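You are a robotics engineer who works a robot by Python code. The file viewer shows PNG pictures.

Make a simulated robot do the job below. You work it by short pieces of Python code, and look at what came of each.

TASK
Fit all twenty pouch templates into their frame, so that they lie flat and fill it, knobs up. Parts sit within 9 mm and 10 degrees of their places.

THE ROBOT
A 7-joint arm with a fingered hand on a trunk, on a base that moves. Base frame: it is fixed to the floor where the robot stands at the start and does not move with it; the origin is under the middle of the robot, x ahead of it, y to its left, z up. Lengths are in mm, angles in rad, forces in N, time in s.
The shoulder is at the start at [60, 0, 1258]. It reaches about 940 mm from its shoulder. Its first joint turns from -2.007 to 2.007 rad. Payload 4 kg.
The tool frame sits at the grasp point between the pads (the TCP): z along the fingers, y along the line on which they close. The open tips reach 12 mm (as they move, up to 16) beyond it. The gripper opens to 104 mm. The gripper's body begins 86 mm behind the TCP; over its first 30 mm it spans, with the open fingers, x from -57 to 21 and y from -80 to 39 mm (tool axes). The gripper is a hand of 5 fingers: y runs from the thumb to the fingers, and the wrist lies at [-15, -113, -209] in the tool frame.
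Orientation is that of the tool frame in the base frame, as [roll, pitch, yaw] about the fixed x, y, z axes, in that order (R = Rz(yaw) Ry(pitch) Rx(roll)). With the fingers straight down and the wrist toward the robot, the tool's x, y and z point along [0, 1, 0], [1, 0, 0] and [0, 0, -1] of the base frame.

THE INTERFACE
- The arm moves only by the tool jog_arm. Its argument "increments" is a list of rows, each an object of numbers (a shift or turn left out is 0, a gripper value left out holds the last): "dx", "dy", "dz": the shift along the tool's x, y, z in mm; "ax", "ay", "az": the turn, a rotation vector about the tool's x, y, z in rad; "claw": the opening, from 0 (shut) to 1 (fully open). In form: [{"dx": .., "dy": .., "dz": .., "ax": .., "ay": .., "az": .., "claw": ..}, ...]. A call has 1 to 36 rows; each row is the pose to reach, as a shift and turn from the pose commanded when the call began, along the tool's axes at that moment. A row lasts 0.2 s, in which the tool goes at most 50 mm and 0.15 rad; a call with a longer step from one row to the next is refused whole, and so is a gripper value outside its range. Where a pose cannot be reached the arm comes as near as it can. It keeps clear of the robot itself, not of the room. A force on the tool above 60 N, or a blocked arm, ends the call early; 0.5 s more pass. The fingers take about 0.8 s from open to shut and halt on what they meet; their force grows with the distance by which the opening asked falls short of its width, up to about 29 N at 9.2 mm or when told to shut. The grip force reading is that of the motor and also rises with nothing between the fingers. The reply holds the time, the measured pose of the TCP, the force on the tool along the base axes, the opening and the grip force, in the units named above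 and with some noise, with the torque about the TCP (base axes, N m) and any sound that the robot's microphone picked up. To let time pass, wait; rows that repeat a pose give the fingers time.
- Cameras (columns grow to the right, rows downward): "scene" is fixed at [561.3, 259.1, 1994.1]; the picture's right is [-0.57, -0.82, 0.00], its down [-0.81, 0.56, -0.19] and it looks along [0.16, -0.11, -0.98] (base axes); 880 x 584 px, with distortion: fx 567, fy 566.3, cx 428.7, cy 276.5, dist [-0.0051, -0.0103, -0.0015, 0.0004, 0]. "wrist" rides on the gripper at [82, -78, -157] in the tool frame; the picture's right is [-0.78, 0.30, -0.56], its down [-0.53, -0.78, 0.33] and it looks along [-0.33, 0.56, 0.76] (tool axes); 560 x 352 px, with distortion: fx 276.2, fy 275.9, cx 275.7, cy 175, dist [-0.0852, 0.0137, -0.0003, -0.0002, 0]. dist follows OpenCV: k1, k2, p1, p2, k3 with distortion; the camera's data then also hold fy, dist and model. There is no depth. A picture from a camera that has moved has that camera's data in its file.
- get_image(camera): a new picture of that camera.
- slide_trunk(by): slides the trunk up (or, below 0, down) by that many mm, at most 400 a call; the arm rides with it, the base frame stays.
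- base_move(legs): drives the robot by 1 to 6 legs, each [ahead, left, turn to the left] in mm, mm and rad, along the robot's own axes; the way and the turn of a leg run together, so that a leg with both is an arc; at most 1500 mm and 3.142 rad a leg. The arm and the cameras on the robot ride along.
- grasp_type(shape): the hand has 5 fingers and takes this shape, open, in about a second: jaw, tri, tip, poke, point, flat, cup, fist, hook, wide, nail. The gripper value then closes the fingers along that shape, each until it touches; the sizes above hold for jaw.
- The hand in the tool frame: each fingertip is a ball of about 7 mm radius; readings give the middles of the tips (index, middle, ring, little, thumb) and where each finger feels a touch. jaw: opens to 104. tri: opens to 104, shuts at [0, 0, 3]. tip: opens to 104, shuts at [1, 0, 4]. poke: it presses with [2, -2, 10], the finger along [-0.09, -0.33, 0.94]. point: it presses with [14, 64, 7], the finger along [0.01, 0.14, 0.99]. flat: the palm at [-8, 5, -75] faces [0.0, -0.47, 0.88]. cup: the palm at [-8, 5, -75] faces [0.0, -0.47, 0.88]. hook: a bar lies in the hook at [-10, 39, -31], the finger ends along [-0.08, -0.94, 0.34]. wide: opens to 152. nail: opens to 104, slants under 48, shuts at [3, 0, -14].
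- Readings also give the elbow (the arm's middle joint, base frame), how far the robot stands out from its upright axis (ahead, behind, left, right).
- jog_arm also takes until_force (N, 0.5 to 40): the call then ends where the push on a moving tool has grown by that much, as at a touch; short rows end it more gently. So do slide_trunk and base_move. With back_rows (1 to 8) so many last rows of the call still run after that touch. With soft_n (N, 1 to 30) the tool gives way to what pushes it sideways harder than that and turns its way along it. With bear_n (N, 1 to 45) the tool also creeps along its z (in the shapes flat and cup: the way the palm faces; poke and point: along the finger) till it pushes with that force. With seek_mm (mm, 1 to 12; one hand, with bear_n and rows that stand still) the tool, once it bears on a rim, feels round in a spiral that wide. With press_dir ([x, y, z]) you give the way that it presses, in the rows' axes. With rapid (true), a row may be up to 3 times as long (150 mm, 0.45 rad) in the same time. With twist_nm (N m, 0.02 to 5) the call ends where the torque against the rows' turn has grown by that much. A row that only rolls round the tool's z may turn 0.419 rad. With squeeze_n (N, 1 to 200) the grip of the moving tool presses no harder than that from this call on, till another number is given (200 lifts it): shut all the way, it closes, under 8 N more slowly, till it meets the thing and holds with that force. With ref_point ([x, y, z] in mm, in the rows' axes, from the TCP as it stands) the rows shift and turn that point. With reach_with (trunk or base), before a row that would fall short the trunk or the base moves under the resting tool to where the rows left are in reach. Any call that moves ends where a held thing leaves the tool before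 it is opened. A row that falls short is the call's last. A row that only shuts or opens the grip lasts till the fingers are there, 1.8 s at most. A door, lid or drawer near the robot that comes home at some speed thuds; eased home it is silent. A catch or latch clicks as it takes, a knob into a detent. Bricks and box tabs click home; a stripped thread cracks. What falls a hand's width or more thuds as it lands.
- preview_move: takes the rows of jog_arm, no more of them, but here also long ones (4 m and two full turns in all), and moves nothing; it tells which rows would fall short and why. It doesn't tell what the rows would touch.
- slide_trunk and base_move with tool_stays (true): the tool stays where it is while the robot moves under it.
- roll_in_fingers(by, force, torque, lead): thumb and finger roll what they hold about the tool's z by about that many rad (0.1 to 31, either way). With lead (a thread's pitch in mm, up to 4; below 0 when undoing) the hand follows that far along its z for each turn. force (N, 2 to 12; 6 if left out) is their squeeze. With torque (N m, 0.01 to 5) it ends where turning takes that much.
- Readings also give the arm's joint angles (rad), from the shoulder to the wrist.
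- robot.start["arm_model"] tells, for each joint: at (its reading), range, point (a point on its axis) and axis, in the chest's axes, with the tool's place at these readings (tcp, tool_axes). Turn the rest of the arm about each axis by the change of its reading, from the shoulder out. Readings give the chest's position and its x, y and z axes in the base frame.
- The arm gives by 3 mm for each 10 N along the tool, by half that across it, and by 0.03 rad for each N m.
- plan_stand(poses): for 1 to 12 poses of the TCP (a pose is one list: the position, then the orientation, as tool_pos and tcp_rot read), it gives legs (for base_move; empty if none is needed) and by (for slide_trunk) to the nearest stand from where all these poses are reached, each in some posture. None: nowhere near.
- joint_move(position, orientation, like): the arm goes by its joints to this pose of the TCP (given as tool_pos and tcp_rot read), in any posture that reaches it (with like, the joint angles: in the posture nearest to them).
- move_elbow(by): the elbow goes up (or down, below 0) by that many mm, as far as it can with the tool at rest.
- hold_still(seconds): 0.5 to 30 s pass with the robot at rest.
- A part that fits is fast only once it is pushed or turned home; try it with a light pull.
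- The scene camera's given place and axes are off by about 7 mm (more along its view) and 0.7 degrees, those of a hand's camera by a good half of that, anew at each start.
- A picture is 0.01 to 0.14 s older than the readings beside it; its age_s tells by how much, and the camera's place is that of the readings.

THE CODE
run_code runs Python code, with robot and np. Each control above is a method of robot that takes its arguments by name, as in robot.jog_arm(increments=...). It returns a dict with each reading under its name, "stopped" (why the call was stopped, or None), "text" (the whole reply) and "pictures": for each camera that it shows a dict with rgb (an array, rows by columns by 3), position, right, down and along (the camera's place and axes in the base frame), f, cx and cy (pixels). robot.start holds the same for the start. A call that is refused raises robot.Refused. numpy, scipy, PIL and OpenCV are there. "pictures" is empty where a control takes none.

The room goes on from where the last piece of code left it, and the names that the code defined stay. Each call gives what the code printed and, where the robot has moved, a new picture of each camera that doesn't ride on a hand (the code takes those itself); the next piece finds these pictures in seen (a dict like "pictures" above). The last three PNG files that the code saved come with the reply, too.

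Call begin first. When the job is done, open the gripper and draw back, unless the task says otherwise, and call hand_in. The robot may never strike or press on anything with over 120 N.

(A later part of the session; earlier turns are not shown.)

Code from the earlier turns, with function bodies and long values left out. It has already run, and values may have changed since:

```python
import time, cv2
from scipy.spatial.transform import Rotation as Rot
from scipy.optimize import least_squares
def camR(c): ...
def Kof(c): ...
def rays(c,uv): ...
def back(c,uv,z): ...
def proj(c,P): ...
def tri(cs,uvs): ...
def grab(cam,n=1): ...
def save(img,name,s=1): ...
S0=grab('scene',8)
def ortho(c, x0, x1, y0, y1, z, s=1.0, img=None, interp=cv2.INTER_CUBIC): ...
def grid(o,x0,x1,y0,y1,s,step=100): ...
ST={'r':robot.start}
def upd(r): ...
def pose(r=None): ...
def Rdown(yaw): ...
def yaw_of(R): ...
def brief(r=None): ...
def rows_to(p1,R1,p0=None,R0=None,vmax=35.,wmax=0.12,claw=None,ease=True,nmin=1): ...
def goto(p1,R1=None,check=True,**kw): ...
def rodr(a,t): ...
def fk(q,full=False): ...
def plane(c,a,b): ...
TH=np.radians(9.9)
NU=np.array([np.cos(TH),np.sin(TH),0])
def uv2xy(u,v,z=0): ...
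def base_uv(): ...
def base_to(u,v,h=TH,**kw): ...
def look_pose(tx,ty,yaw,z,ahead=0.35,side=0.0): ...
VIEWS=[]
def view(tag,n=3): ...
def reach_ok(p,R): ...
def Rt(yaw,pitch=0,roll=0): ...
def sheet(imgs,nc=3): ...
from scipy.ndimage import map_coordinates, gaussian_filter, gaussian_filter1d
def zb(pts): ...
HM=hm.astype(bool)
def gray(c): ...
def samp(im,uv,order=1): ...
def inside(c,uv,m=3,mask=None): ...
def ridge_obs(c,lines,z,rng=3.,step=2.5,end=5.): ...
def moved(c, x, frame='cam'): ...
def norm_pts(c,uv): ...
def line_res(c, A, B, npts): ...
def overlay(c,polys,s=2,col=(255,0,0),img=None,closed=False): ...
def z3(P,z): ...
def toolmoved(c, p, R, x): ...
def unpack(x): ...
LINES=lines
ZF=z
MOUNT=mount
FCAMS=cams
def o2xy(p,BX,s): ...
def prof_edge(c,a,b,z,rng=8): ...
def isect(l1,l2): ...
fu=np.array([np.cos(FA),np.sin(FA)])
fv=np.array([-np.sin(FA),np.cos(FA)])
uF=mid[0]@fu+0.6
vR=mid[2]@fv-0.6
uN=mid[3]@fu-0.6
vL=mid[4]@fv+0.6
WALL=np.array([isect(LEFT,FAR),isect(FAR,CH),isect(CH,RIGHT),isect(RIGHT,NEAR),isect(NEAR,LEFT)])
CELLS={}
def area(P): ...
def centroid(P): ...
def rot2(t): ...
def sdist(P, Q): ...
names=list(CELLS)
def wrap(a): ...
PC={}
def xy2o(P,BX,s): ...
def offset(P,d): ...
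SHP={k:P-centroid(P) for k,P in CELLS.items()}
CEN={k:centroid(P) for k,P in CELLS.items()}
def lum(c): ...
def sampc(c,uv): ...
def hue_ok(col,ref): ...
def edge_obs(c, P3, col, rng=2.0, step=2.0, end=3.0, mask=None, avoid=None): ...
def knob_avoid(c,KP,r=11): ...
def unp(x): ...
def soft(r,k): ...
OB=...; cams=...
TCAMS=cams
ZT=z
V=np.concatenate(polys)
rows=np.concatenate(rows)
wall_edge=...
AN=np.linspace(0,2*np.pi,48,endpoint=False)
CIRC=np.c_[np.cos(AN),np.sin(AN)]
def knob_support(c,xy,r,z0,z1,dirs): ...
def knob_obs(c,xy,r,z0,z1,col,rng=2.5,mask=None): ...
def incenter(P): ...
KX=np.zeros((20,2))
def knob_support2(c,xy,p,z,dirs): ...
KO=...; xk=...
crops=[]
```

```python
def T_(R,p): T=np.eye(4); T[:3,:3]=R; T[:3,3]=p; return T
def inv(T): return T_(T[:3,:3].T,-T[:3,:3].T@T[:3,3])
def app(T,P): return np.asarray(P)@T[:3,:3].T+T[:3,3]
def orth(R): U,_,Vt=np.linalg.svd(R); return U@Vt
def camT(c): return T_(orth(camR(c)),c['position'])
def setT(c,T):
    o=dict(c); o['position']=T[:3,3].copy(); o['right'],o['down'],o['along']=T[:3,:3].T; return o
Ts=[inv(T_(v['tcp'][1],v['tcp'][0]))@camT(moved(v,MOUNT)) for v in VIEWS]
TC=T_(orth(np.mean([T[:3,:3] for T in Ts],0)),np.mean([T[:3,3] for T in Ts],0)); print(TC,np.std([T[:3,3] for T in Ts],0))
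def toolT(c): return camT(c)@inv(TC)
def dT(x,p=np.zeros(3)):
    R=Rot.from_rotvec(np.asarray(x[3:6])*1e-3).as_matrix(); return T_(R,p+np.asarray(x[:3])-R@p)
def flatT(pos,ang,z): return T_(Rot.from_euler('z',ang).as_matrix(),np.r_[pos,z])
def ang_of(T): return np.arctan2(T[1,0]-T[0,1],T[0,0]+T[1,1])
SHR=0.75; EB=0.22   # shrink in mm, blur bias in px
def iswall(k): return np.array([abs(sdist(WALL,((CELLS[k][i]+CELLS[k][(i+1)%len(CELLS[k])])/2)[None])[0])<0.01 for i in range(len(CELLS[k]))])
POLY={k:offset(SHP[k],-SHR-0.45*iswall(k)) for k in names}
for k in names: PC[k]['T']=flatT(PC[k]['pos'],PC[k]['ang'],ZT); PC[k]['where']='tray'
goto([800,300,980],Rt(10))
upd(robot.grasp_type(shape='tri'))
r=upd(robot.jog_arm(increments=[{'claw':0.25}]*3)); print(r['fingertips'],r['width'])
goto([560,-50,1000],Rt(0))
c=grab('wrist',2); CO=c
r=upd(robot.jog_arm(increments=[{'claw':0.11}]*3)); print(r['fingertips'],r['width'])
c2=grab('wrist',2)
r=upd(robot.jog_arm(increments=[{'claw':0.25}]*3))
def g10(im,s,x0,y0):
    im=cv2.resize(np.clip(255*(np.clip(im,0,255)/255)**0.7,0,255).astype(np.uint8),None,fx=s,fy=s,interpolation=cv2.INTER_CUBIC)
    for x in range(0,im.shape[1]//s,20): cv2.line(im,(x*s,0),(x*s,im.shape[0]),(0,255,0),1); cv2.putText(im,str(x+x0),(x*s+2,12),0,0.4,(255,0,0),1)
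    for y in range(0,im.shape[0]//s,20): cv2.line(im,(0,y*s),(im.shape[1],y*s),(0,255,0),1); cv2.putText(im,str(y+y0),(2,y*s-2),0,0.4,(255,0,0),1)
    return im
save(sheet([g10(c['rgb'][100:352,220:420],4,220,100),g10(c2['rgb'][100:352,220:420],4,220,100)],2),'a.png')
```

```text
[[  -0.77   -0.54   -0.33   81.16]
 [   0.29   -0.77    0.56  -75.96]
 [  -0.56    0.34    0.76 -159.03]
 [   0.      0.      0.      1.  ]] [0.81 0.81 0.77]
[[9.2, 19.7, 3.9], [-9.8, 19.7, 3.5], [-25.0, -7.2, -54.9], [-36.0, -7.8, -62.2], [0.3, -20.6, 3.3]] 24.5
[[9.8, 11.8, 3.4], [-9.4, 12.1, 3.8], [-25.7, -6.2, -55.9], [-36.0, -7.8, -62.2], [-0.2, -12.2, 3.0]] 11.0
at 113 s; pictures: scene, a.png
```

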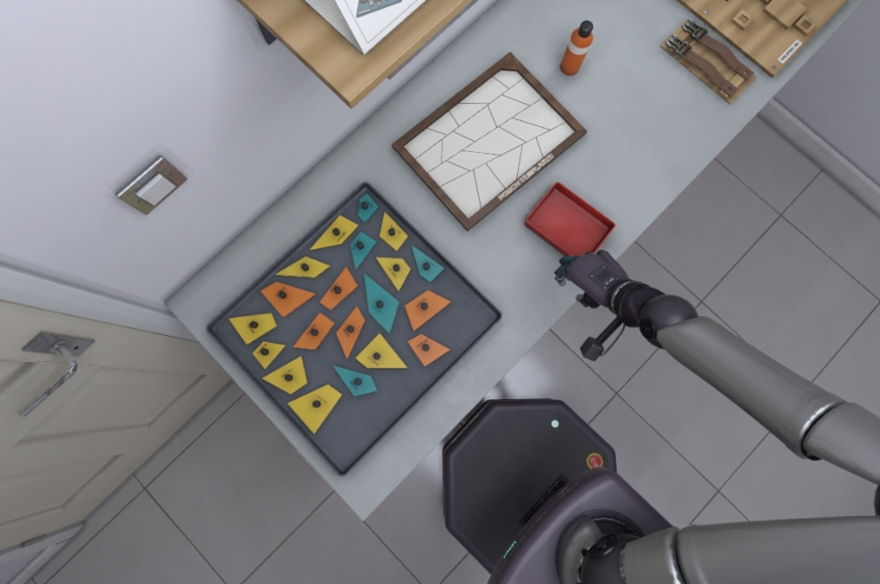

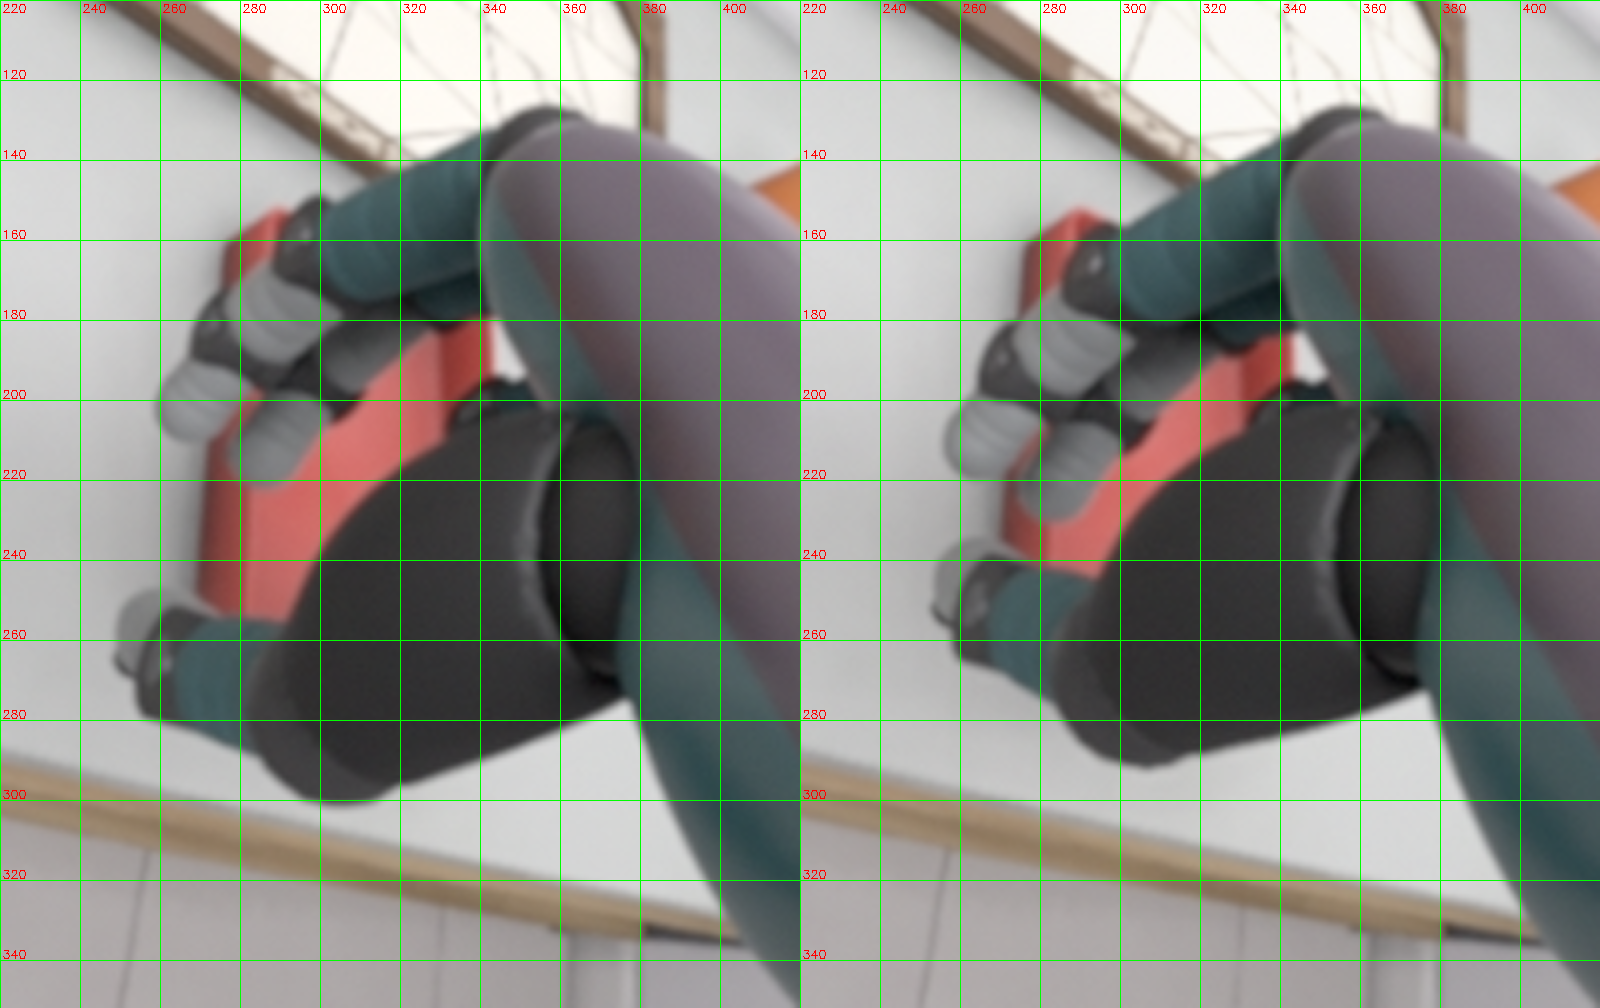

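```python
cT=setT(CO,TC)
print(proj(cT,[[9.2,19.7,3.9],[-9.8,19.7,3.5],[0.3,-20.6,3.3]]),'seen (267.5,201.5) (286,213.5) (258.5,257)')
print(proj(cT,[[9.8,11.8,3.4],[-9.4,12.1,3.8],[-0.2,-12.2,3.0]]),'seen (265.5,210) (283.5,221.5) (263,244)')
def mk(poly,d=2):
    m=np.zeros((352,560),np.uint8); cv2.fillPoly(m,[np.array(poly,np.int32)],1)
    return cv2.dilate(m,cv2.getStructuringElement(cv2.MORPH_ELLIPSE,(2*d+1,2*d+1))).astype(bool)
body=[(343,131),(355,125),(375,129),(410,147),(440,170),(515,243),(560,238),(560,352),(420,352),(395,315),(377,277)]
M_OPEN=mk(body+[(320,298),(303,303),(285,289),(255,280),(248,266),(249,254),(256,246),(268,248),(275,254),(292,254),(302,232),(315,220),(331,208),(328,186),(312,200),(300,210),(293,221),(283,223),(276,215),(268,211),(260,207),(258,198),(267,188),(269,177),(279,168),(288,162),(296,149),(304,150)])
M_SHUT=mk(body+[(320,290),(305,294),(290,286),(282,277),(258,267),(252,252),(254,240),(262,233),(260,219),(255,211),(257,203),(264,196),(266,184),(277,176),(285,168),(290,156),(300,156)])
# own IK check of the reach: wrist distance for a stand
WR=np.array([-15,-113.5,-209.3]); UB=195.
def wrist_u(u,psi): return u+(Rdown(psi)@WR)[0]
def knob_world(k): return app(PC[k]['T'],np.r_[PC[k]['knob'],0])
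for k in names:
    up=knob_world(k)@NU; uc=np.r_[CEN[k]+PC[k]['knob'],0]@NU; res=[]
    for turn in (wrap(-PC[k]['ang']),wrap(-PC[k]['ang'])-np.sign(wrap(-PC[k]['ang']))*2*np.pi):
        best=min((max(wrist_u(up,a),wrist_u(uc,a+turn))-UB-59+0.3*max(0,np.degrees(max(abs(a),abs(a+turn)))-90),np.degrees(a),np.degrees(a+turn)) for a in np.radians(np.arange(-130,131,2)) if abs(a+turn)<2.3) if abs(turn)<4.5 else (0,0,0)
        res.append(np.round(best))
    print(k,round(up),round(uc),res)
```

```text
[[265.91 201.29]
 [286.1  213.87]
 [257.87 258.05]] seen (267.5,201.5) (286,213.5) (258.5,257)
[[262.13 209.85]
 [282.61 222.46]
 [262.76 246.79]] seen (265.5,210) (283.5,221.5) (263,244)
A1 836 974 [array([ 652., -126.,   39.]), array([676., 128., -67.])]
A2 877 968 [array([ 667., -116.,   53.]), array([686., 112., -79.])]
A3 775 962 [array([595.,  90., -15.]), array([ 797., -130.,  125.])]
A4 956 957 [array([588.,   0., -11.]), array([0, 0, 0])]
A5 956 951 [array([619.,  36., -55.]), array([0, 0, 0])]
B1 901 934 [array([650., -98.,  66.]), array([684., 100., -96.])]
B2 816 926 [array([559., -90.,   1.]), array([0, 0, 0])]
B3 720 916 [array([589., 130., -50.]), array([ 614., -130.,   50.])]
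B4 807 906 [array([603., 106., -70.]), array([ 618., -126.,   58.])]
B5 661 898 [array([564., 130., -44.]), array([ 604., -130.,   56.])]
C1 876 891 [array([560.,  50., -54.]), array([ 727., -130.,  126.])]
C2 946 876 [array([657., -78.,  99.]), array([ 670.,   66., -117.])]
C3 786 861 [array([493., -76.,  -2.]), array([0, 0, 0])]
C4 791 846 [array([491., -74.,  20.]), array([0, 0, 0])]
C5 937 834 [array([635., -70., 108.]), array([ 645.,   56., -126.])]
D1 732 826 [array([466.,  76., -29.]), array([ 662., -130.,  125.])]
D2 932 816 [array([563., -10.,  83.]), array([0, 0, 0])]
D3 716 806 [array([437., -84.,  -5.]), array([0, 0, 0])]
D4 706 795 [array([431., -86.,   8.]), array([0, 0, 0])]
D5 866 783 [array([561., -70.,  95.]), array([ 596.,   68., -127.])]
at 113 s; pictures: none, as the robot has not moved
```

```python
GAM=2.2
def lin(c):
    if 'L' not in c: c['L']=((np.clip(c['rgb'],0,255)/255.)**GAM).astype(np.float32)
    return c['L']
def samp3(im,uv):
    sh=uv.shape[:-1]; u=uv.reshape(-1,2)
    return np.stack([map_coordinates(im[...,i],[u[:,1],u[:,0]],order=1,mode='nearest') for i in range(3)],-1).reshape(*sh,3)
YCC=np.array([[.299,.587,.114],[-.169,-.331,.5],[.5,-.419,-.081]])*np.array([[1],[.5],[.5]])
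def in_view(c,P):
    q=(P-c['position'])@camR(c); return (q[...,2]>20)&(np.hypot(q[...,0],q[...,1])<1.55*q[...,2])
def step_obs(c,a,b,inner,col,rng=2.,step=2.,end=3.,mask=None,keep=None,thr=0.012,cpos=None):
    # steps along the 3D edge a-b; inner: a point on the side that has the colour col. Gives the pixels.
    Ln=np.linalg.norm(b-a); t=np.arange(end,Ln-end,step)/Ln
    P=a+(b-a)*t[:,None]; P=P[in_view(c,P)]
    if keep is not None and len(P): P=P[keep(P)]
    if len(P)==0: return np.zeros((0,2))
    uv=proj(c,P); m=inside(c,uv,3,mask); P=P[m]; uv=uv[m]
    if len(P)==0: return np.zeros((0,2))
    d=proj(c,P+(b-a)/Ln)-uv; d/=np.linalg.norm(d,axis=1)[:,None]; n=np.c_[-d[:,1],d[:,0]]
    if ((proj(c,P+(inner-P)*0.01)-uv)*n).sum()>0: n=-n
    s=np.arange(-rng-3,rng+3.01,0.25); G=uv[:,None]+n[:,None]*s[None,:,None]
    pr=(sum(samp3(lin(c),G+d[:,None]*k) for k in(-.8,0,.8))/3)@YCC.T
    g=np.linalg.norm(gaussian_filter1d(pr,2.,axis=1,order=1,mode='nearest'),axis=2)*4
    gi=g[:,12:-12]; pk=(gi>=g[:,11:-13])&(gi>g[:,13:-11])&(gi>np.maximum(thr,0.3*gi.max(1,keepdims=True)))
    k=pk.argmax(1)+12; ar=np.arange(len(P)); y0,y1,y2=g[ar,k-1],g[ar,k],g[ar,k+1]
    off=s[k]+0.25*np.clip(0.5*(y0-y2)/np.minimum(y0-2*y1+y2,-1e-9),-1,1); Q=uv+n*off[:,None]
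    ok=pk.any(1)&inside(c,Q,3,mask)&inside(c,Q+2*n,1,mask)&inside(c,Q-2*n,1,mask)
    if col is not None: ok&=hue_ok(samp3(c['rgb'],Q-2.5*n),col)
    return Q[ok]
def hull_mask(c,pts_list,base=None,d=2):
    h,w=c['rgb'].shape[:2]; m=np.zeros((h,w),np.uint8)
    for P in pts_list:
        if not in_view(c,P).all(): continue
        cv2.fillConvexPoly(m,cv2.convexHull((proj(c,P)*8).round().astype(np.int32)),1,cv2.LINE_8,3)
    if d: m=cv2.dilate(m,cv2.getStructuringElement(cv2.MORPH_ELLIPSE,(2*d+1,2*d+1)))
    m=m.astype(bool)
    return m if base is None else m|base
KR,KZ0,KZ1=7.1,6.3,16.8
def knob_pts(k,T,sub=2):
    C_=PC[k]['knob']+KR*CIRC[::sub]; return app(T,np.r_[z3(C_,KZ0),z3(C_,KZ1),z3(PC[k]['knob']+3.9*CIRC[::sub],0)])
def inside(c,uv,m=3,mask=None):
    h,w=c['rgb'].shape[:2]; ok=(uv[...,0]>m)&(uv[...,0]<w-1-m)&(uv[...,1]>m)&(uv[...,1]<h-1-m)
    M=mask if mask is not None else (HM if w==560 else None)
    if M is not None: ok&=~M[np.clip(uv[...,1].round().astype(int),0,h-1),np.clip(uv[...,0].round().astype(int),0,w-1)]
    return ok
for GAM in [1.0,1.6,2.2]:
    rows=[]
    for c in TCAMS[:-1]:
        c.pop('L',None); mask=hull_mask(c,[knob_pts(k,PC[k]['T']) for k in names],HM)
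        for j,k in enumerate(names):
            P3=app(PC[k]['T'],z3(POLY[k],0)); w=iswall(k)
            for i in range(len(P3)):
                a,b=P3[i],P3[(i+1)%len(P3)]; Q=step_obs(c,a,b,P3.mean(0),PC[k]['col'],mask=mask,step=3)
                if len(Q)==0: continue
                P=back(c,Q,ZT)[:,:2]; d=(b-a)[:2]/np.linalg.norm(b-a); n=np.array([d[1],-d[0]])
                u0=proj(c,z3(P,ZT)); ud=proj(c,z3(P+d,ZT))-u0; un=proj(c,z3(P+n,ZT))-u0; ud/=np.linalg.norm(ud,axis=1)[:,None]
                rows.append(np.c_[(P-a[:2])@n,1/np.abs(ud[:,0]*un[:,1]-ud[:,1]*un[:,0]),np.full(len(P),w[i]),((c['position'][:2]-P)@n)/(c['position'][2]-ZT),np.full(len(P),j)])
        c.pop('L',None)
    rows=np.concatenate(rows)
    for cn,sel in [('yellow',lambda c:c[1]>140 and c[0]>140),('orange',lambda c:c[1]<140 and c[0]>140),('teal',lambda c:c[0]<100)]:
        R_=rows[np.isin(rows[:,4],[j for j,k in enumerate(names) if sel(PC[k]['col'])])]
        A_=np.c_[np.ones(len(R_)),R_[:,1],R_[:,2],R_[:,3]]; s=least_squares(lambda p:A_@p-R_[:,0],np.zeros(4),loss='soft_l1',f_scale=0.2)
        print(GAM,cn,len(R_),s.x,'wall edges',R_[:,2].sum(),'mad',np.median(np.abs(s.fun)).round(3))
```

```text
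1.0 yellow 3915 [ 0.06  0.26 -0.    0.02] wall edges 0.0 mad 0.096
1.0 orange 3065 [-0.07  0.23  0.    0.03] wall edges 0.0 mad 0.158
1.0 teal 2160 [ 0.04  0.12 -0.99  0.03] wall edges 0.0 mad 0.11
1.6 yellow 3914 [0.02 0.11 0.   0.01] wall edges 0.0 mad 0.094
1.6 orange 3064 [-0.11  0.12 -0.99  0.03] wall edges 0.0 mad 0.162
1.6 teal 2160 [ 0.01  0.03  0.   -0.02] wall edges 0.0 mad 0.105
2.2 yellow 3908 [-0.   -0.03  0.    0.01] wall edges 0.0 mad 0.097
2.2 orange 3064 [-0.14 -0.    0.    0.04] wall edges 0.0 mad 0.167
2.2 teal 2158 [-0.02 -0.06  0.05 -0.06] wall edges 0.0 mad 0.107
at 113 s; pictures: none, as the robot has not moved
```

```python
GAM=2.2
if area(WALL)<0: WALL=WALL[::-1].copy()
print({k:iswall(k).astype(int).tolist() for k in names})
POLY={k:offset(SHP[k],-SHR-0.45*iswall(k)) for k in names}
def piece_obs(c,k,T,mask,rng=2.,keep=None,step=2.,end=3.):
    Pl=z3(POLY[k],0); P3=app(T,Pl); A=[];B=[];Q=[];I=[]
    for i in range(len(P3)):
        i2=(i+1)%len(P3); q=step_obs(c,P3[i],P3[i2],P3.mean(0),PC[k]['col'],rng,step,end,mask,keep)
        A+=[Pl[i]]*len(q);B+=[Pl[i2]]*len(q);Q+=list(q);I+=[i]*len(q)
    if not Q: return None
    return np.array(A),np.array(B),norm_pts(c,np.array(Q)),np.array(Q),np.array(I)
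# refit all tray poses with per-edge offsets
for rep in range(2):
  for k in names:
    obs=[]
    for c in TCAMS[:-1]:
        if 'km' not in c: c['km']=hull_mask(c,[knob_pts(kk,PC[kk]['T']) for kk in names],HM)
        o=piece_obs(c,k,PC[k]['T'],c['km'])
        if o is not None: obs.append((c,o))
    T0=PC[k]['T']
    f=lambda x:soft(np.concatenate([line_res(c,app(dT([x[0],x[1],0,0,0,x[2]],T0[:3,3])@T0,o[0]),app(dT([x[0],x[1],0,0,0,x[2]],T0[:3,3])@T0,o[1]),o[2]) for c,o in obs]),0.2)
    s=least_squares(f,np.zeros(3),method='lm'); x=s.x; kw=knob_world(k)
    PC[k]['T']=T=dT([x[0],x[1],0,0,0,x[2]],T0[:3,3])@T0; PC[k]['knob']=app(inv(T),kw)[:2]
    if rep:
        e=np.concatenate([o[4] for c,o in obs]); P=np.concatenate([app(inv(T),back(c,o[3],ZT))[:,:2] for c,o in obs])
        Pl=POLY[k]; dd=np.roll(Pl,-1,0)-Pl; n=np.c_[dd[:,1],-dd[:,0]]/np.linalg.norm(dd,axis=1)[:,None]; off=((P-Pl[e])*n[e]).sum(1)
        print(k,[('W' if iswall(k)[i] else '')+'%.2f(%d)'%(np.median(off[e==i]) if (e==i).any() else 9,(e==i).sum()) for i in range(len(Pl))])
# rim
RECT=np.array([uN*fu+vR*fv,uF*fu+vR*fv,uF*fu+vL*fv,uN*fu+vL*fv]); print(area(RECT))
OUT=offset(RECT,17.5); rows=[]
for c in FCAMS[:-1]:
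    for i in range(4):
        a,b=OUT[i],OUT[(i+1)%4]; d=(b-a)/np.linalg.norm(b-a); n=np.array([d[1],-d[0]]); sl=((c['position'][:2]-a)@n)/(c['position'][2]-ZF)
        if sl>-0.03: continue
        Q=step_obs(c,np.r_[a,ZF+6.3],np.r_[b,ZF+6.3],np.r_[OUT.mean(0),ZF+6.3],None,3,3,5,HM,thr=0.04)
        if len(Q)>5:
            P=back(c,Q,ZF+6.3)[:,:2]; rows.append(np.c_[np.full(len(P),i),(P-a)@n,(P-a)@d/np.linalg.norm(b-a)-0.5,np.full(len(P),sl)])
rows=np.concatenate(rows); I=rows[:,0].astype(int)
s=least_squares(lambda p:p[I]+p[4+I]*rows[:,2]-p[8]*rows[:,3]-rows[:,1],np.zeros(9),loss='soft_l1',f_scale=0.2); print(s.x,np.median(np.abs(s.fun)),np.bincount(I))
RIMX=s.x
```

```text
{'A1': [0, 1, 1, 0], 'A2': [0, 1, 0, 0], 'A3': [0, 1, 0, 0], 'A4': [0, 1, 0, 0], 'A5': [1, 1, 1, 0, 0], 'B1': [0, 0, 1, 0], 'B2': [0, 0, 0, 0], 'B3': [0, 0, 0, 0], 'B4': [0, 0, 0, 0], 'B5': [1, 0, 0, 0], 'C1': [0, 0, 1, 0], 'C2': [0, 0, 0, 0], 'C3': [0, 0, 0, 0], 'C4': [0, 0, 0, 0], 'C5': [1, 0, 0, 0], 'D1': [0, 0, 1, 1], 'D2': [0, 0, 0, 1], 'D3': [0, 0, 0, 1], 'D4': [0, 0, 0, 1], 'D5': [1, 0, 0, 1]}
A1 ['-0.04(147)', 'W-0.21(233)', 'W-0.03(134)', '-0.18(270)']
A2 ['-0.06(68)', 'W0.01(131)', '-0.06(110)', '-0.18(29)']
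A3 ['-0.05(210)', 'W-0.54(40)', '-0.09(61)', '-0.15(193)']
A4 ['-0.05(156)', 'W-0.09(276)', '-0.04(286)', '-0.06(176)']
A5 ['W-0.61(6)', 'W-0.42(59)', 'W-0.05(63)', '-0.10(111)', '-0.39(56)']
B1 ['0.01(238)', '0.05(253)', 'W0.04(106)', '0.13(66)']
B2 ['0.02(147)', '0.04(66)', '0.05(146)', '0.02(310)']
B3 ['-0.03(119)', '-0.01(185)', '-0.01(92)', '-0.02(125)']
B4 ['-0.05(116)', '0.08(64)', '-0.02(148)', '0.01(183)']
B5 ['W-0.23(131)', '-0.07(104)', '-0.44(111)', '0.03(62)']
C1 ['0.06(128)', '-0.05(126)', 'W0.02(104)', '-0.01(152)']
C2 ['0.04(338)', '-0.01(170)', '-0.02(246)', '-0.02(217)']
C3 ['-0.12(181)', '-0.06(385)', '-0.07(337)', '-0.08(199)']
C4 ['-0.04(315)', '-0.07(102)', '-0.05(225)', '-0.02(228)']
C5 ['W-0.19(185)', '-0.05(325)', '-0.19(362)', '-0.07(85)']
D1 ['-0.01(172)', '0.14(114)', 'W0.01(111)', 'W0.16(77)']
D2 ['0.15(159)', '0.26(72)', '0.09(179)', 'W0.14(150)']
D3 ['-0.03(244)', '0.06(279)', '0.02(231)', 'W0.38(96)']
D4 ['0.01(63)', '0.23(61)', '0.03(279)', 'W0.08(224)']
D5 ['W-0.37(100)', '0.25(350)', '-0.13(176)', 'W0.29(342)']
63377.07241190641
[-0.53 -0.46 -0.03  0.65 -0.69 -0.3   0.    0.12  0.27] 0.09231594052139563 [220 862 395 240]
at 113 s; pictures: none, as the robot has not moved
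```

```python
NOM={k:POLY[k].copy() for k in names}
for k in names:
    T=PC[k]['T']; obs=[(c,piece_obs(c,k,T,c['km'])) for c in TCAMS[:-1]]; obs=[o for o in obs if o[1] is not None]
    e=np.concatenate([o[4] for c,o in obs]); P=np.concatenate([app(inv(T),back(c,o[3],ZT))[:,:2] for c,o in obs])
    Pl=POLY[k]; dd=np.roll(Pl,-1,0)-Pl; n=np.c_[dd[:,1],-dd[:,0]]/np.linalg.norm(dd,axis=1)[:,None]; off=((P-Pl[e])*n[e]).sum(1)
    POLY[k]=offset(Pl,np.array([np.median(off[e==i])*(e==i).sum()/((e==i).sum()+30) if (e==i).any() else 0 for i in range(len(Pl))]))
ZR=ZF+6.57; RIM=[]
for i in range(4):
    a,b=OUT[i],OUT[(i+1)%4]; d=(b-a)/np.linalg.norm(b-a); n=np.array([d[1],-d[0]])
    RIM.append((np.r_[a+n*(RIMX[i]-RIMX[4+i]/2),ZR],np.r_[b+n*(RIMX[i]+RIMX[4+i]/2),ZR],n))
THK=4.
def wpoly(k,T=None): return app(PC[k]['T'] if T is None else T,z3(POLY[k],0))
def plate_pts(k,T): return app(T,np.r_[z3(POLY[k],0),z3(POLY[k],-THK)])
def knob_obs2(c,k,T,mask,rng=2.):
    dirs=CIRC[::2]; KP=knob_pts(k,T,1)
    if not in_view(c,KP).all(): return None
    uvs=proj(c,KP); idx=(dirs@uvs.T).argmax(1); uv=uvs[idx]; s=np.arange(-rng-2,rng+2.01,.25)
    G=uv[:,None]+dirs[:,None]*s[None,:,None]; g=gaussian_filter1d(samp(lum(c),G),2,axis=1,order=1,mode='nearest')*4
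    kk=g[:,8:-8].argmax(1)+8; ar=np.arange(len(dirs)); y0,y1,y2=g[ar,kk-1],g[ar,kk],g[ar,kk+1]
    off=s[kk]+0.25*np.clip(0.5*(y0-y2)/np.minimum(y0-2*y1+y2,-1e-6),-1,1); Q=uv+dirs*off[:,None]
    ok=(kk>8)&(kk<len(s)-9)&(y1>6)&inside(c,Q,4,mask)&inside(c,Q+3*dirs,1,mask)&hue_ok(sampc(c,Q+3*dirs),PC[k]['col'])
    if ok.sum()<3: return None
    return app(inv(T),KP[idx][ok]),dirs[ok],(Q*dirs).sum(1)[ok]+0.5
def free_keep(k,gap=3.5):
    oth=[wpoly(j)[:,:2] for j in names if j!=k and PC[j]['where']=='frame']
    def keep(P):
        ok=sdist(WALL,P[:,:2])<-gap
        for Q in oth: ok&=sdist(Q,P[:,:2])>gap
        return ok
    return keep
def map_obs(c,hand,skip,extra,rng):
    # extra: point sets that hide the map (the held or moved part)
    live=[k for k in names if k not in skip and PC[k]['where'] in('tray','frame') and np.linalg.norm(PC[k]['T'][:3,3]-c['position'])<430]
    m0=hull_mask(c,extra,hand,3); m1=hull_mask(c,[knob_pts(k,PC[k]['T']) for k in live],m0)
    A=[];B=[];Q=[];W=[];KN=[]
    for k in live:
        T=PC[k]['T']; o=piece_obs(c,k,T,m1,rng,free_keep(k) if PC[k]['where']=='frame' else None,step=3)
        if o is not None: A+=list(app(T,o[0]));B+=list(app(T,o[1]));Q+=list(o[3]);W+=[0.5 if PC[k]['where']=='frame' else 1]*len(o[3])
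        if PC[k]['where']=='frame':
            o=knob_obs2(c,k,T,m0,rng)
            if o is not None and len(o[0])>10: KN.append((app(T,o[0]),o[1],o[2]))
    if np.linalg.norm(c['position'][:2]-[915,-142])<400:
        m2=hull_mask(c,[plate_pts(k,PC[k]['T']) for k in names if PC[k]['where']=='frame' and k not in skip],m1,4)
        gray(c); o=ridge_obs2(c,rng,m2); L3=z3(LINES,ZF); I=o[:,0].astype(int)
        A+=list(L3[I,0]);B+=list(L3[I,1]);Q+=list(o[:,1:3]);W+=[1.3]*len(o)
        for a,b,n in RIM:
            if (c['position'][:2]-a[:2])@n<-8:
                q=step_obs(c,a,b,np.r_[OUT.mean(0),ZR],None,rng,3,5,m1,thr=0.04); A+=[a]*len(q);B+=[b]*len(q);Q+=list(q);W+=[0.8]*len(q)
    return np.array(A),np.array(B),np.array(Q),np.array(W),KN
def ridge_obs2(c,rng,mask,step=2.,end=4.):
    g=gray(c); out=[]; s=np.arange(-rng-3,rng+3.01,0.25)
    for i,(a,b) in enumerate(LINES):
        Ln=np.linalg.norm(b-a); t=np.arange(end,Ln-end,step)/Ln; P=z3(a+(b-a)*t[:,None],ZF); P=P[in_view(c,P)]
        if not len(P): continue
        uv=proj(c,P); m=inside(c,uv,4,mask); P=P[m]; uv=uv[m]
        if not len(P): continue
        d=proj(c,P+np.r_[(b-a)/Ln,0])-uv; d/=np.linalg.norm(d,axis=1)[:,None]; n=np.c_[-d[:,1],d[:,0]]
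        G=uv[:,None]+n[:,None]*s[None,:,None]; pr=sum(samp(g,G+d[:,None]*k) for k in(-1,0,1))/3
        ps=gaussian_filter1d(pr,2.5,axis=1,mode='nearest'); d2=gaussian_filter1d(pr,3.5,axis=1,order=2,mode='nearest')
        k=d2[:,12:-12].argmax(1)+12; ar=np.arange(len(P)); y0,y1,y2=d2[ar,k-1],d2[ar,k],d2[ar,k+1]
        off=s[k]+0.25*np.clip(0.5*(y0-y2)/np.minimum(y0-2*y1+y2,-1e-9),-1,1); Q=uv+n*off[:,None]
        l,r_=ps[ar,k-12],ps[ar,k+12]; lo=np.minimum(l,r_)
        ok=(k>12)&(k<len(s)-13)&(lo-ps[ar,k]>5)&(lo>105)&(np.abs(l-r_)<18)&inside(c,Q,4,mask)
        out+=[(i,*q) for q in Q[ok]]
    return np.array(out).reshape(-1,3)
def cauchy(r,k): return np.sign(r)*k*np.sqrt(np.log1p((r/k)**2))
def snap(n=2):
    c=grab('wrist',n); Ta=camT(moved(c,MOUNT))@inv(TC); p,R=pose()
    Tt=T_(orth(Ta[:3,:3]+R),(Ta[:3,3]+p)/2)
    if np.linalg.norm(Ta[:3,3]-p)>5: Tt=Ta
    c['rgb']=c['rgb'].astype(np.float32); lin(c);lum(c);gray(c); c=setT(c,Tt@TC); c['kin']=Tt; return c
def loc_cam(c,hand,skip=(),extra=lambda Tt:[],rngs=(3.5,1.75)):
    Tk=c['kin']; x=np.zeros(6); cam=lambda x:setT(c,dT(x,Tk[:3,3])@Tk@TC)
    for rng in rngs:
        cc=cam(x); A,B,Q,W,KN=map_obs(cc,hand,skip,extra(toolT(cc)),rng)
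        if len(Q)<20: print('few map points',len(Q)); cc['Q']=Q; cc['info']=(len(Q),9,x); return cc
        n=norm_pts(c,Q)
        if KN: KP,KD,KS=[np.concatenate([o[i] for o in KN]) for i in range(3)]
        def f(x):
            cc=cam(x); r=cauchy(line_res(cc,A,B,n),0.3)*W/0.6
            if KN: r=np.r_[r,cauchy((proj(cc,KP)*KD).sum(1)-KS,0.4)*0.5/0.6]
            return np.r_[r,x/[.6,.6,.6,1.2,1.2,1.5]]
        s=least_squares(f,x,method='lm'); x=s.x
    cc=cam(x); r=line_res(cc,A,B,n); cc['Q']=Q; cc['info']=(len(Q),float(np.median(np.abs(r)).round(2)),x.round(1))
    cc['sd']=np.sqrt(np.diag(np.linalg.inv(s.jac.T@s.jac))); return cc
def loc_piece(c,k,T0,hand,sig=(5,5,0.01,0.01,0.01,100),rngs=(4,2.5,1.5),keep=None,knob=True):
    x=np.zeros(6); sig=np.array(sig,float); cen=app(T0,np.r_[PC[k]['knob'],0]); Tof=lambda x:dT(x,cen)@T0
    oth=[knob_pts(j,PC[j]['T']) for j in names if j!=k and PC[j]['where']!='hand' and np.linalg.norm(PC[j]['T'][:3,3]-cen)<130]
    m0=hull_mask(c,oth,hand)
    for rng in rngs:
        T=Tof(x); o=piece_obs(c,k,T,hull_mask(c,[knob_pts(k,T)],m0),rng,keep,step=1.5,end=2.5)
        kn=knob_obs2(c,k,T,m0,rng) if knob else None
        if o is None: return None
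        def f(x):
            T=Tof(x); r=cauchy(line_res(c,app(T,o[0]),app(T,o[1]),o[2]),0.3 if rng<2 else 0.8)/0.5
            if kn is not None: r=np.r_[r,cauchy((proj(c,app(T,kn[0]))*kn[1]).sum(1)-kn[2],0.4)/0.8]
            return np.r_[r,x/sig]
        s=least_squares(f,x,method='lm',x_scale=np.minimum(sig,[1,1,1,10,10,10])); x=s.x
    T=Tof(x); r=line_res(c,app(T,o[0]),app(T,o[1]),o[2])
    return dict(T=T,x=x,Q=o[3],n=np.bincount(o[4],minlength=len(POLY[k])),mad=float(np.median(np.abs(r)).round(2)),sd=np.sqrt(np.diag(np.linalg.inv(s.jac.T@s.jac))),em=[round(float(np.median(r[o[4]==i])),2) if (o[4]==i).any() else None for i in range(len(POLY[k]))])
def show(c,k=None,fit=None,name='w.png',box=(130,110,400,352),s=4,tgt=None):
    im=overlay(c,[],s)
    for q in c.get('Q',[]): cv2.circle(im,tuple(((q+0.5)*s-0.5).round().astype(int).tolist()),1,(0,160,255),-1)
    if tgt is not None: overlay(c,[wpoly(k,tgt)],s,(255,0,255),im,True)
    if fit is not None:
        overlay(c,[wpoly(k,fit['T'])],s,(255,0,0),im,True)
        for q in fit['Q']: cv2.circle(im,tuple(((q+0.5)*s-0.5).round().astype(int).tolist()),1,(0,255,0),-1)
    im=im[box[1]*s:box[3]*s,box[0]*s:box[2]*s]
    if name: save(im,name)
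    return im
def Rpsi(psi): return Rdown(TH+np.radians(psi))
GK=np.array([0.,1.8,3.5]); KH=11.8    # knob head's middle in the tool frame, and over the plate
def grip_pose(k,psi,dz=0,T=None):
    T=PC[k]['T'] if T is None else T; R=Rpsi(psi); return app(T,np.r_[PC[k]['knob'],KH])-R@GK+[0,0,dz],R
def look_part(k,hand=None,**kw):
    hand=M_OPEN if hand is None else hand
    c=loc_cam(snap(),hand,(k,),lambda Tt:[plate_pts(k,PC[k]['T']),knob_pts(k,PC[k]['T'])]); f=loc_piece(c,k,PC[k]['T'],hand,**kw); return c,f
k='B5'; p,R=grip_pose(k,45,70); goto(p,R); p,R=grip_pose(k,45,25); goto(p,R); print(ST['r']['joint angles'])
t0=time.time(); c,f=look_part(k); print(time.time()-t0,c['info'],c['sd'],f['x'],f['n'],f['mad'],f['sd']); show(c,k,f,box=(0,0,400,352),s=3)
print(app(inv(toolT(c))@f['T'],np.r_[PC[k]['knob'],KH]))
```

```text
[1.141, 1.124, 0.892, 1.991, -0.791, 0.192, -0.675]
1.2110693454742432 (427, 0.09, array([ 0.1, -0. , -0.5,  1.3,  0.6, -1.7])) [0.11 0.11 0.13 0.56 0.89 0.54] [ 0.17  0.19 -0.   -0.   -0.    3.13] [30 37 21 14] 0.09 [0.06 0.07 0.01 0.01 0.01 2.69]
[ 1.48  3.04 29.67]
at 117 s; pictures: scene, w.png
```

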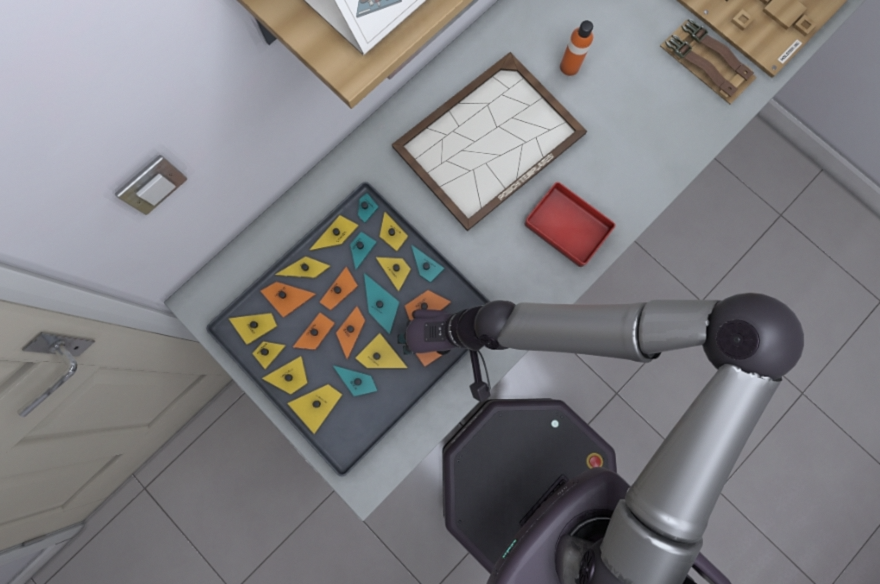

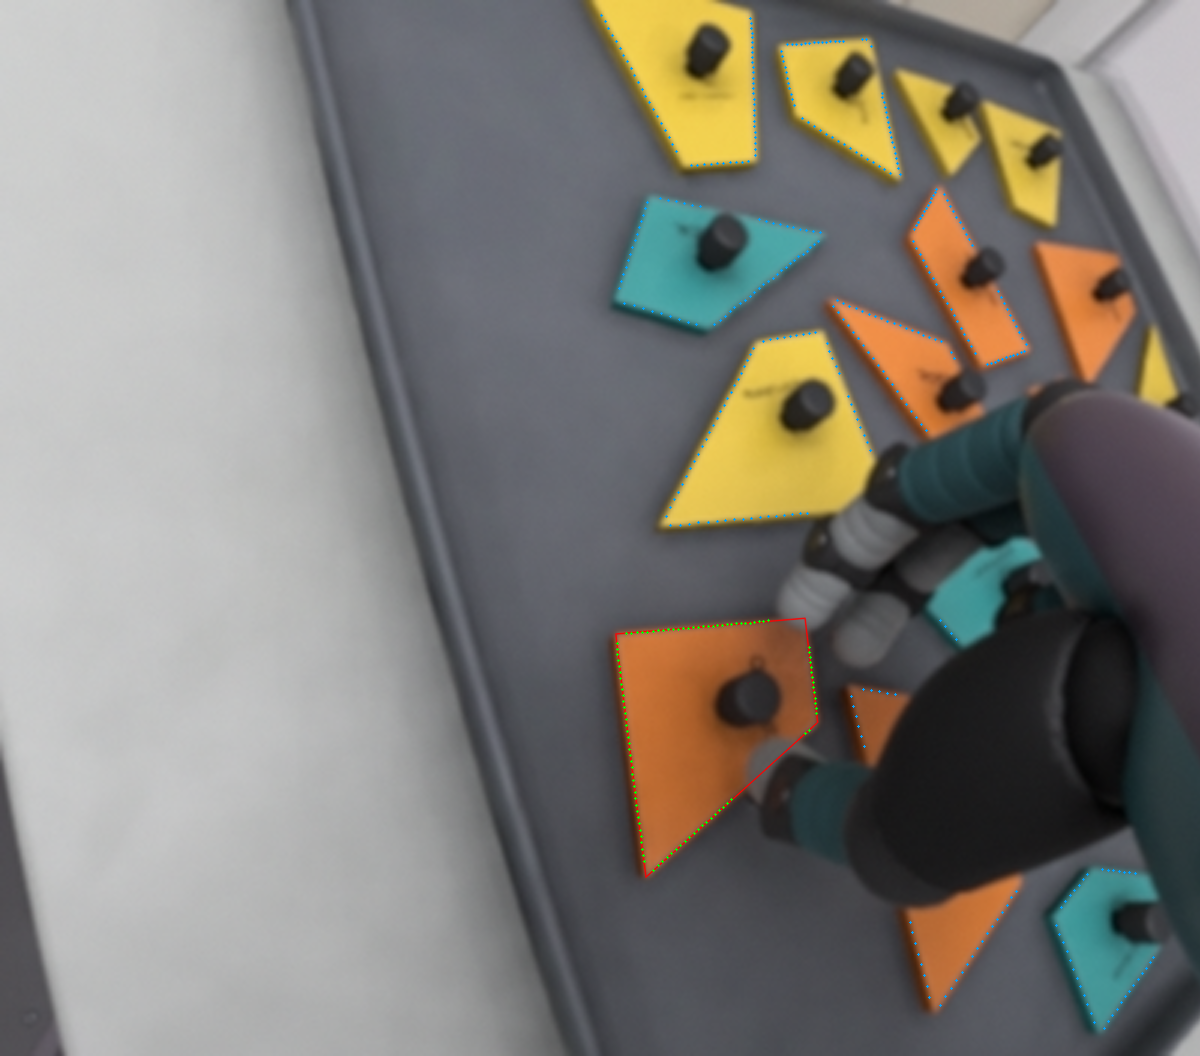

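```python
def jog(d=(0,0,0),a=(0,0,0),n=1,hold=0,claw=None,**kw):
    rows=[]
    for t in list(np.arange(1,n+1)/n)+[1]*hold:
        row=dict(zip(['dx','dy','dz','ax','ay','az'],map(float,np.r_[np.array(d)*t,np.array(a)*t])))
        if claw is not None: row['claw']=claw
        rows.append(row)
    return upd(robot.jog_arm(increments=rows,**kw))
def rel(Ta,Tb): D=inv(Ta)@Tb; return np.r_[D[:3,3],Rot.from_matrix(D[:3,:3]).as_rotvec()*1e3]
Tp=toolT(c)
for d,a in [((0,0,0),(0,0,0)),((1.5,1.2,0),(0,0,0)),((0.5,0,0),(0,0,0)),((-0.5,0,0),(0,0,0)),((0,0.4,0),(0,0,0)),((0,-0.4,0),(0,0,0)),((0,0,0),(0,0,0.01)),((0,0,0),(0,0,-0.01)),((0,0,5),(0,0,0)),((0,0,-5),(0,0,0)),((0,0,0),(0,0,0))]:
    jog(d,a,hold=2); c=loc_cam(snap(1),M_OPEN,('B5',)); Tn=toolT(c); print(d,a,rel(Tp,Tn),c['info'],ST['r']['time']); Tp=Tn
```

```text
(0, 0, 0) (0, 0, 0) [-0.    0.22  0.   -0.01 -0.13  0.01] (426, 0.09, array([ 0.2, -0. , -0.6,  1.3,  0.5, -1.7])) 118.0
(1.5, 1.2, 0) (0, 0, 0) [ 1.87  1.51 -0.37  0.19 -0.11  0.08] (432, 0.09, array([ 0.9,  0. , -0. ,  1.8,  0.1, -1.7])) 118.7
(0.5, 0, 0) (0, 0, 0) [ 0.93 -0.41  0.68 -0.37  0.35 -0.1 ] (427, 0.08, array([-0.4,  0.2, -0.1,  1.9,  0.3, -2.2])) 119.4
(-0.5, 0, 0) (0, 0, 0) [-0.95 -0.54 -0.23  0.46  0.47 -0.03] (428, 0.09, array([-1. , -0.1, -0.1,  1.3, -0.1, -1.6])) 120.1
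(0, 0.4, 0) (0, 0, 0) [ 0.37  0.56 -0.21 -0.28 -0.82  0.13] (427, 0.09, array([ 0.4,  0.5, -0.5,  1.4,  0.5, -1.4])) 120.8
(0, -0.4, 0) (0, 0, 0) [-0.05 -0.54 -0.3  -0.04  0.05  0.07] (428, 0.09, array([ 0.3,  0.5, -0.5,  1.5,  0.5, -1.4])) 121.5
(0, 0, 0) (0, 0, 0.01) [ 0.01 -0.1   0.05  0.77  1.39  8.42] (430, 0.09, array([-0.4, -0.1, -0.9,  0.5,  0.5, -0.7])) 122.5
(0, 0, 0) (0, 0, -0.01) [-0.13  0.53 -0.08  0.94  1.27 -8.18] (429, 0.09, array([-0.1,  0.4, -1.1,  0.9,  0.3,  0.4])) 123.1
(0, 0, 5) (0, 0, 0) [-0.22 -0.24  4.56 -0.68  0.78 -0.39] (419, 0.09, array([ 0.2,  0.4, -0.2,  1.1,  0. , -0. ])) 123.8
(0, 0, -5) (0, 0, 0) [ 0.25  0.02 -4.15  0.86 -1.74  0.47] (425, 0.09, array([ 0.9, -0.3, -0.3,  1.1,  0.2,  0.5])) 124.5
(0, 0, 0) (0, 0, 0) [-0.09  0.29 -0.1  -0.45  0.81 -0.09] (426, 0.09, array([ 1. , -0.3, -0.2,  0.6,  0.1,  0.5])) 125.2
at 125 s; pictures: scene
```

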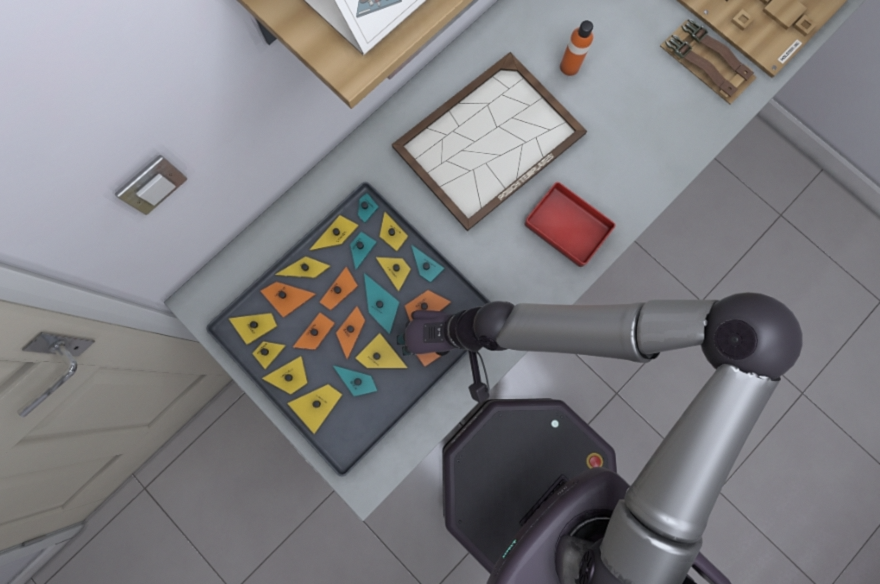

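```python
def corr_to(Tnow,Twant,n=None,hold=1,**kw):
    x=rel(Tnow,Twant); n=n or max(1,int(np.ceil(max(np.linalg.norm(x[:3])/6,np.linalg.norm(x[3:])/50))))
    return jog(x[:3],x[3:]*1e-3,n,hold,**kw)
def TT(pR): return T_(pR[1],pR[0])
c,f=look_part(k); PC[k]['T']=f['T']
r=corr_to(toolT(c),TT(grip_pose(k,45)),until_force=3); brief()
c,f=look_part(k); print(c['info'],f['x'],f['n'],'knob in tool',app(inv(toolT(c))@f['T'],np.r_[PC[k]['knob'],KH]))
im1=show(c,k,f,None,box=(180,150,360,320),s=4)
```

```text
t 126.8 p [629.6 221.7 886.1] yaw 55.30 zax [    5.1     5.7 -1000. ] F [0.2, 0.2, 0.3] w 26.1 ff 0.0 stop None
(369, 0.09, array([ 0.3, -0.5, -0.1,  0.4, -0.1, -1. ])) [ 0.02 -0.08  0.   -0.   -0.    2.26] [19 37 20  5] knob in tool [0.53 2.34 3.53]
at 127 s; pictures: scene
```

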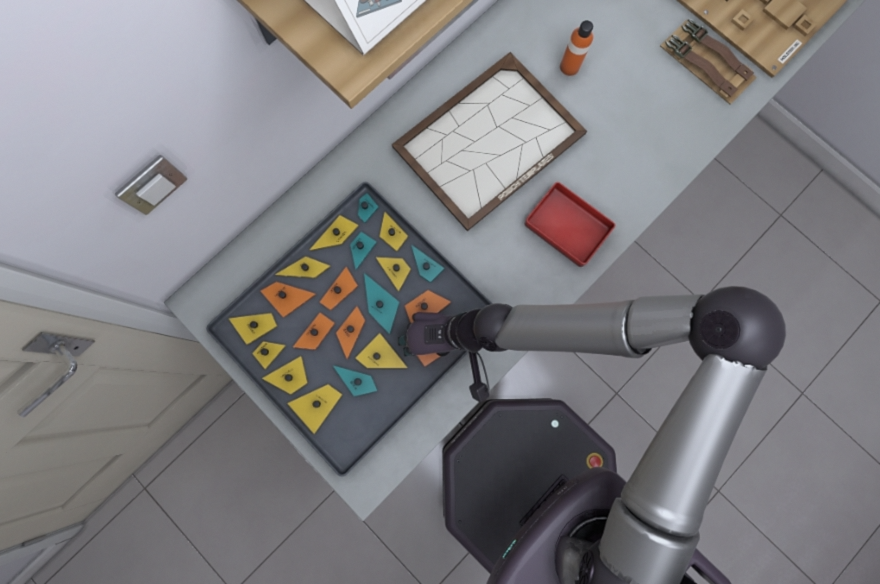

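```python
save(im1,'w.png',1.5); print(ST['r']['text'])
```

```text
time: 126.8
tool_pos: [629.6, 221.7, 886.1]
tcp_rot: [3.134, 0.001, 2.536]
force: [0.2, 0.2, 0.3]
moment: [-0.02, 0.02, 0.04]
width: 26.1
finger_force: 0.0
shape: tri
fingertips: [[8.9, 20.0, 4.0], [-8.8, 20.2, 4.2], [-25.0, -7.4, -55.5], [-36.0, -7.8, -62.2], [0.4, -21.8, 3.2]]
joint angles: [1.108, 1.178, 0.834, 1.97, -0.819, 0.14, -0.696]
elbow: [410.6, -59.5, 1347.2]
joints allow a turn about the tool's z of: [6.283, -2.967]
trunk travel left (down, up): [-793.0, 197.0]
robot x, y, heading: [161.2, 184.9, 0.191]
stands out: [531.0, 276.0, 276.0, 373.0]
chest position: [158.3, 184.4, 1215.0]
chest axes: [[0.9818, 0.1899, -0.0012], [-0.1899, 0.9818, 0.0005], [0.0013, -0.0002, 1.0]]
at 127 s; pictures: w.png
```

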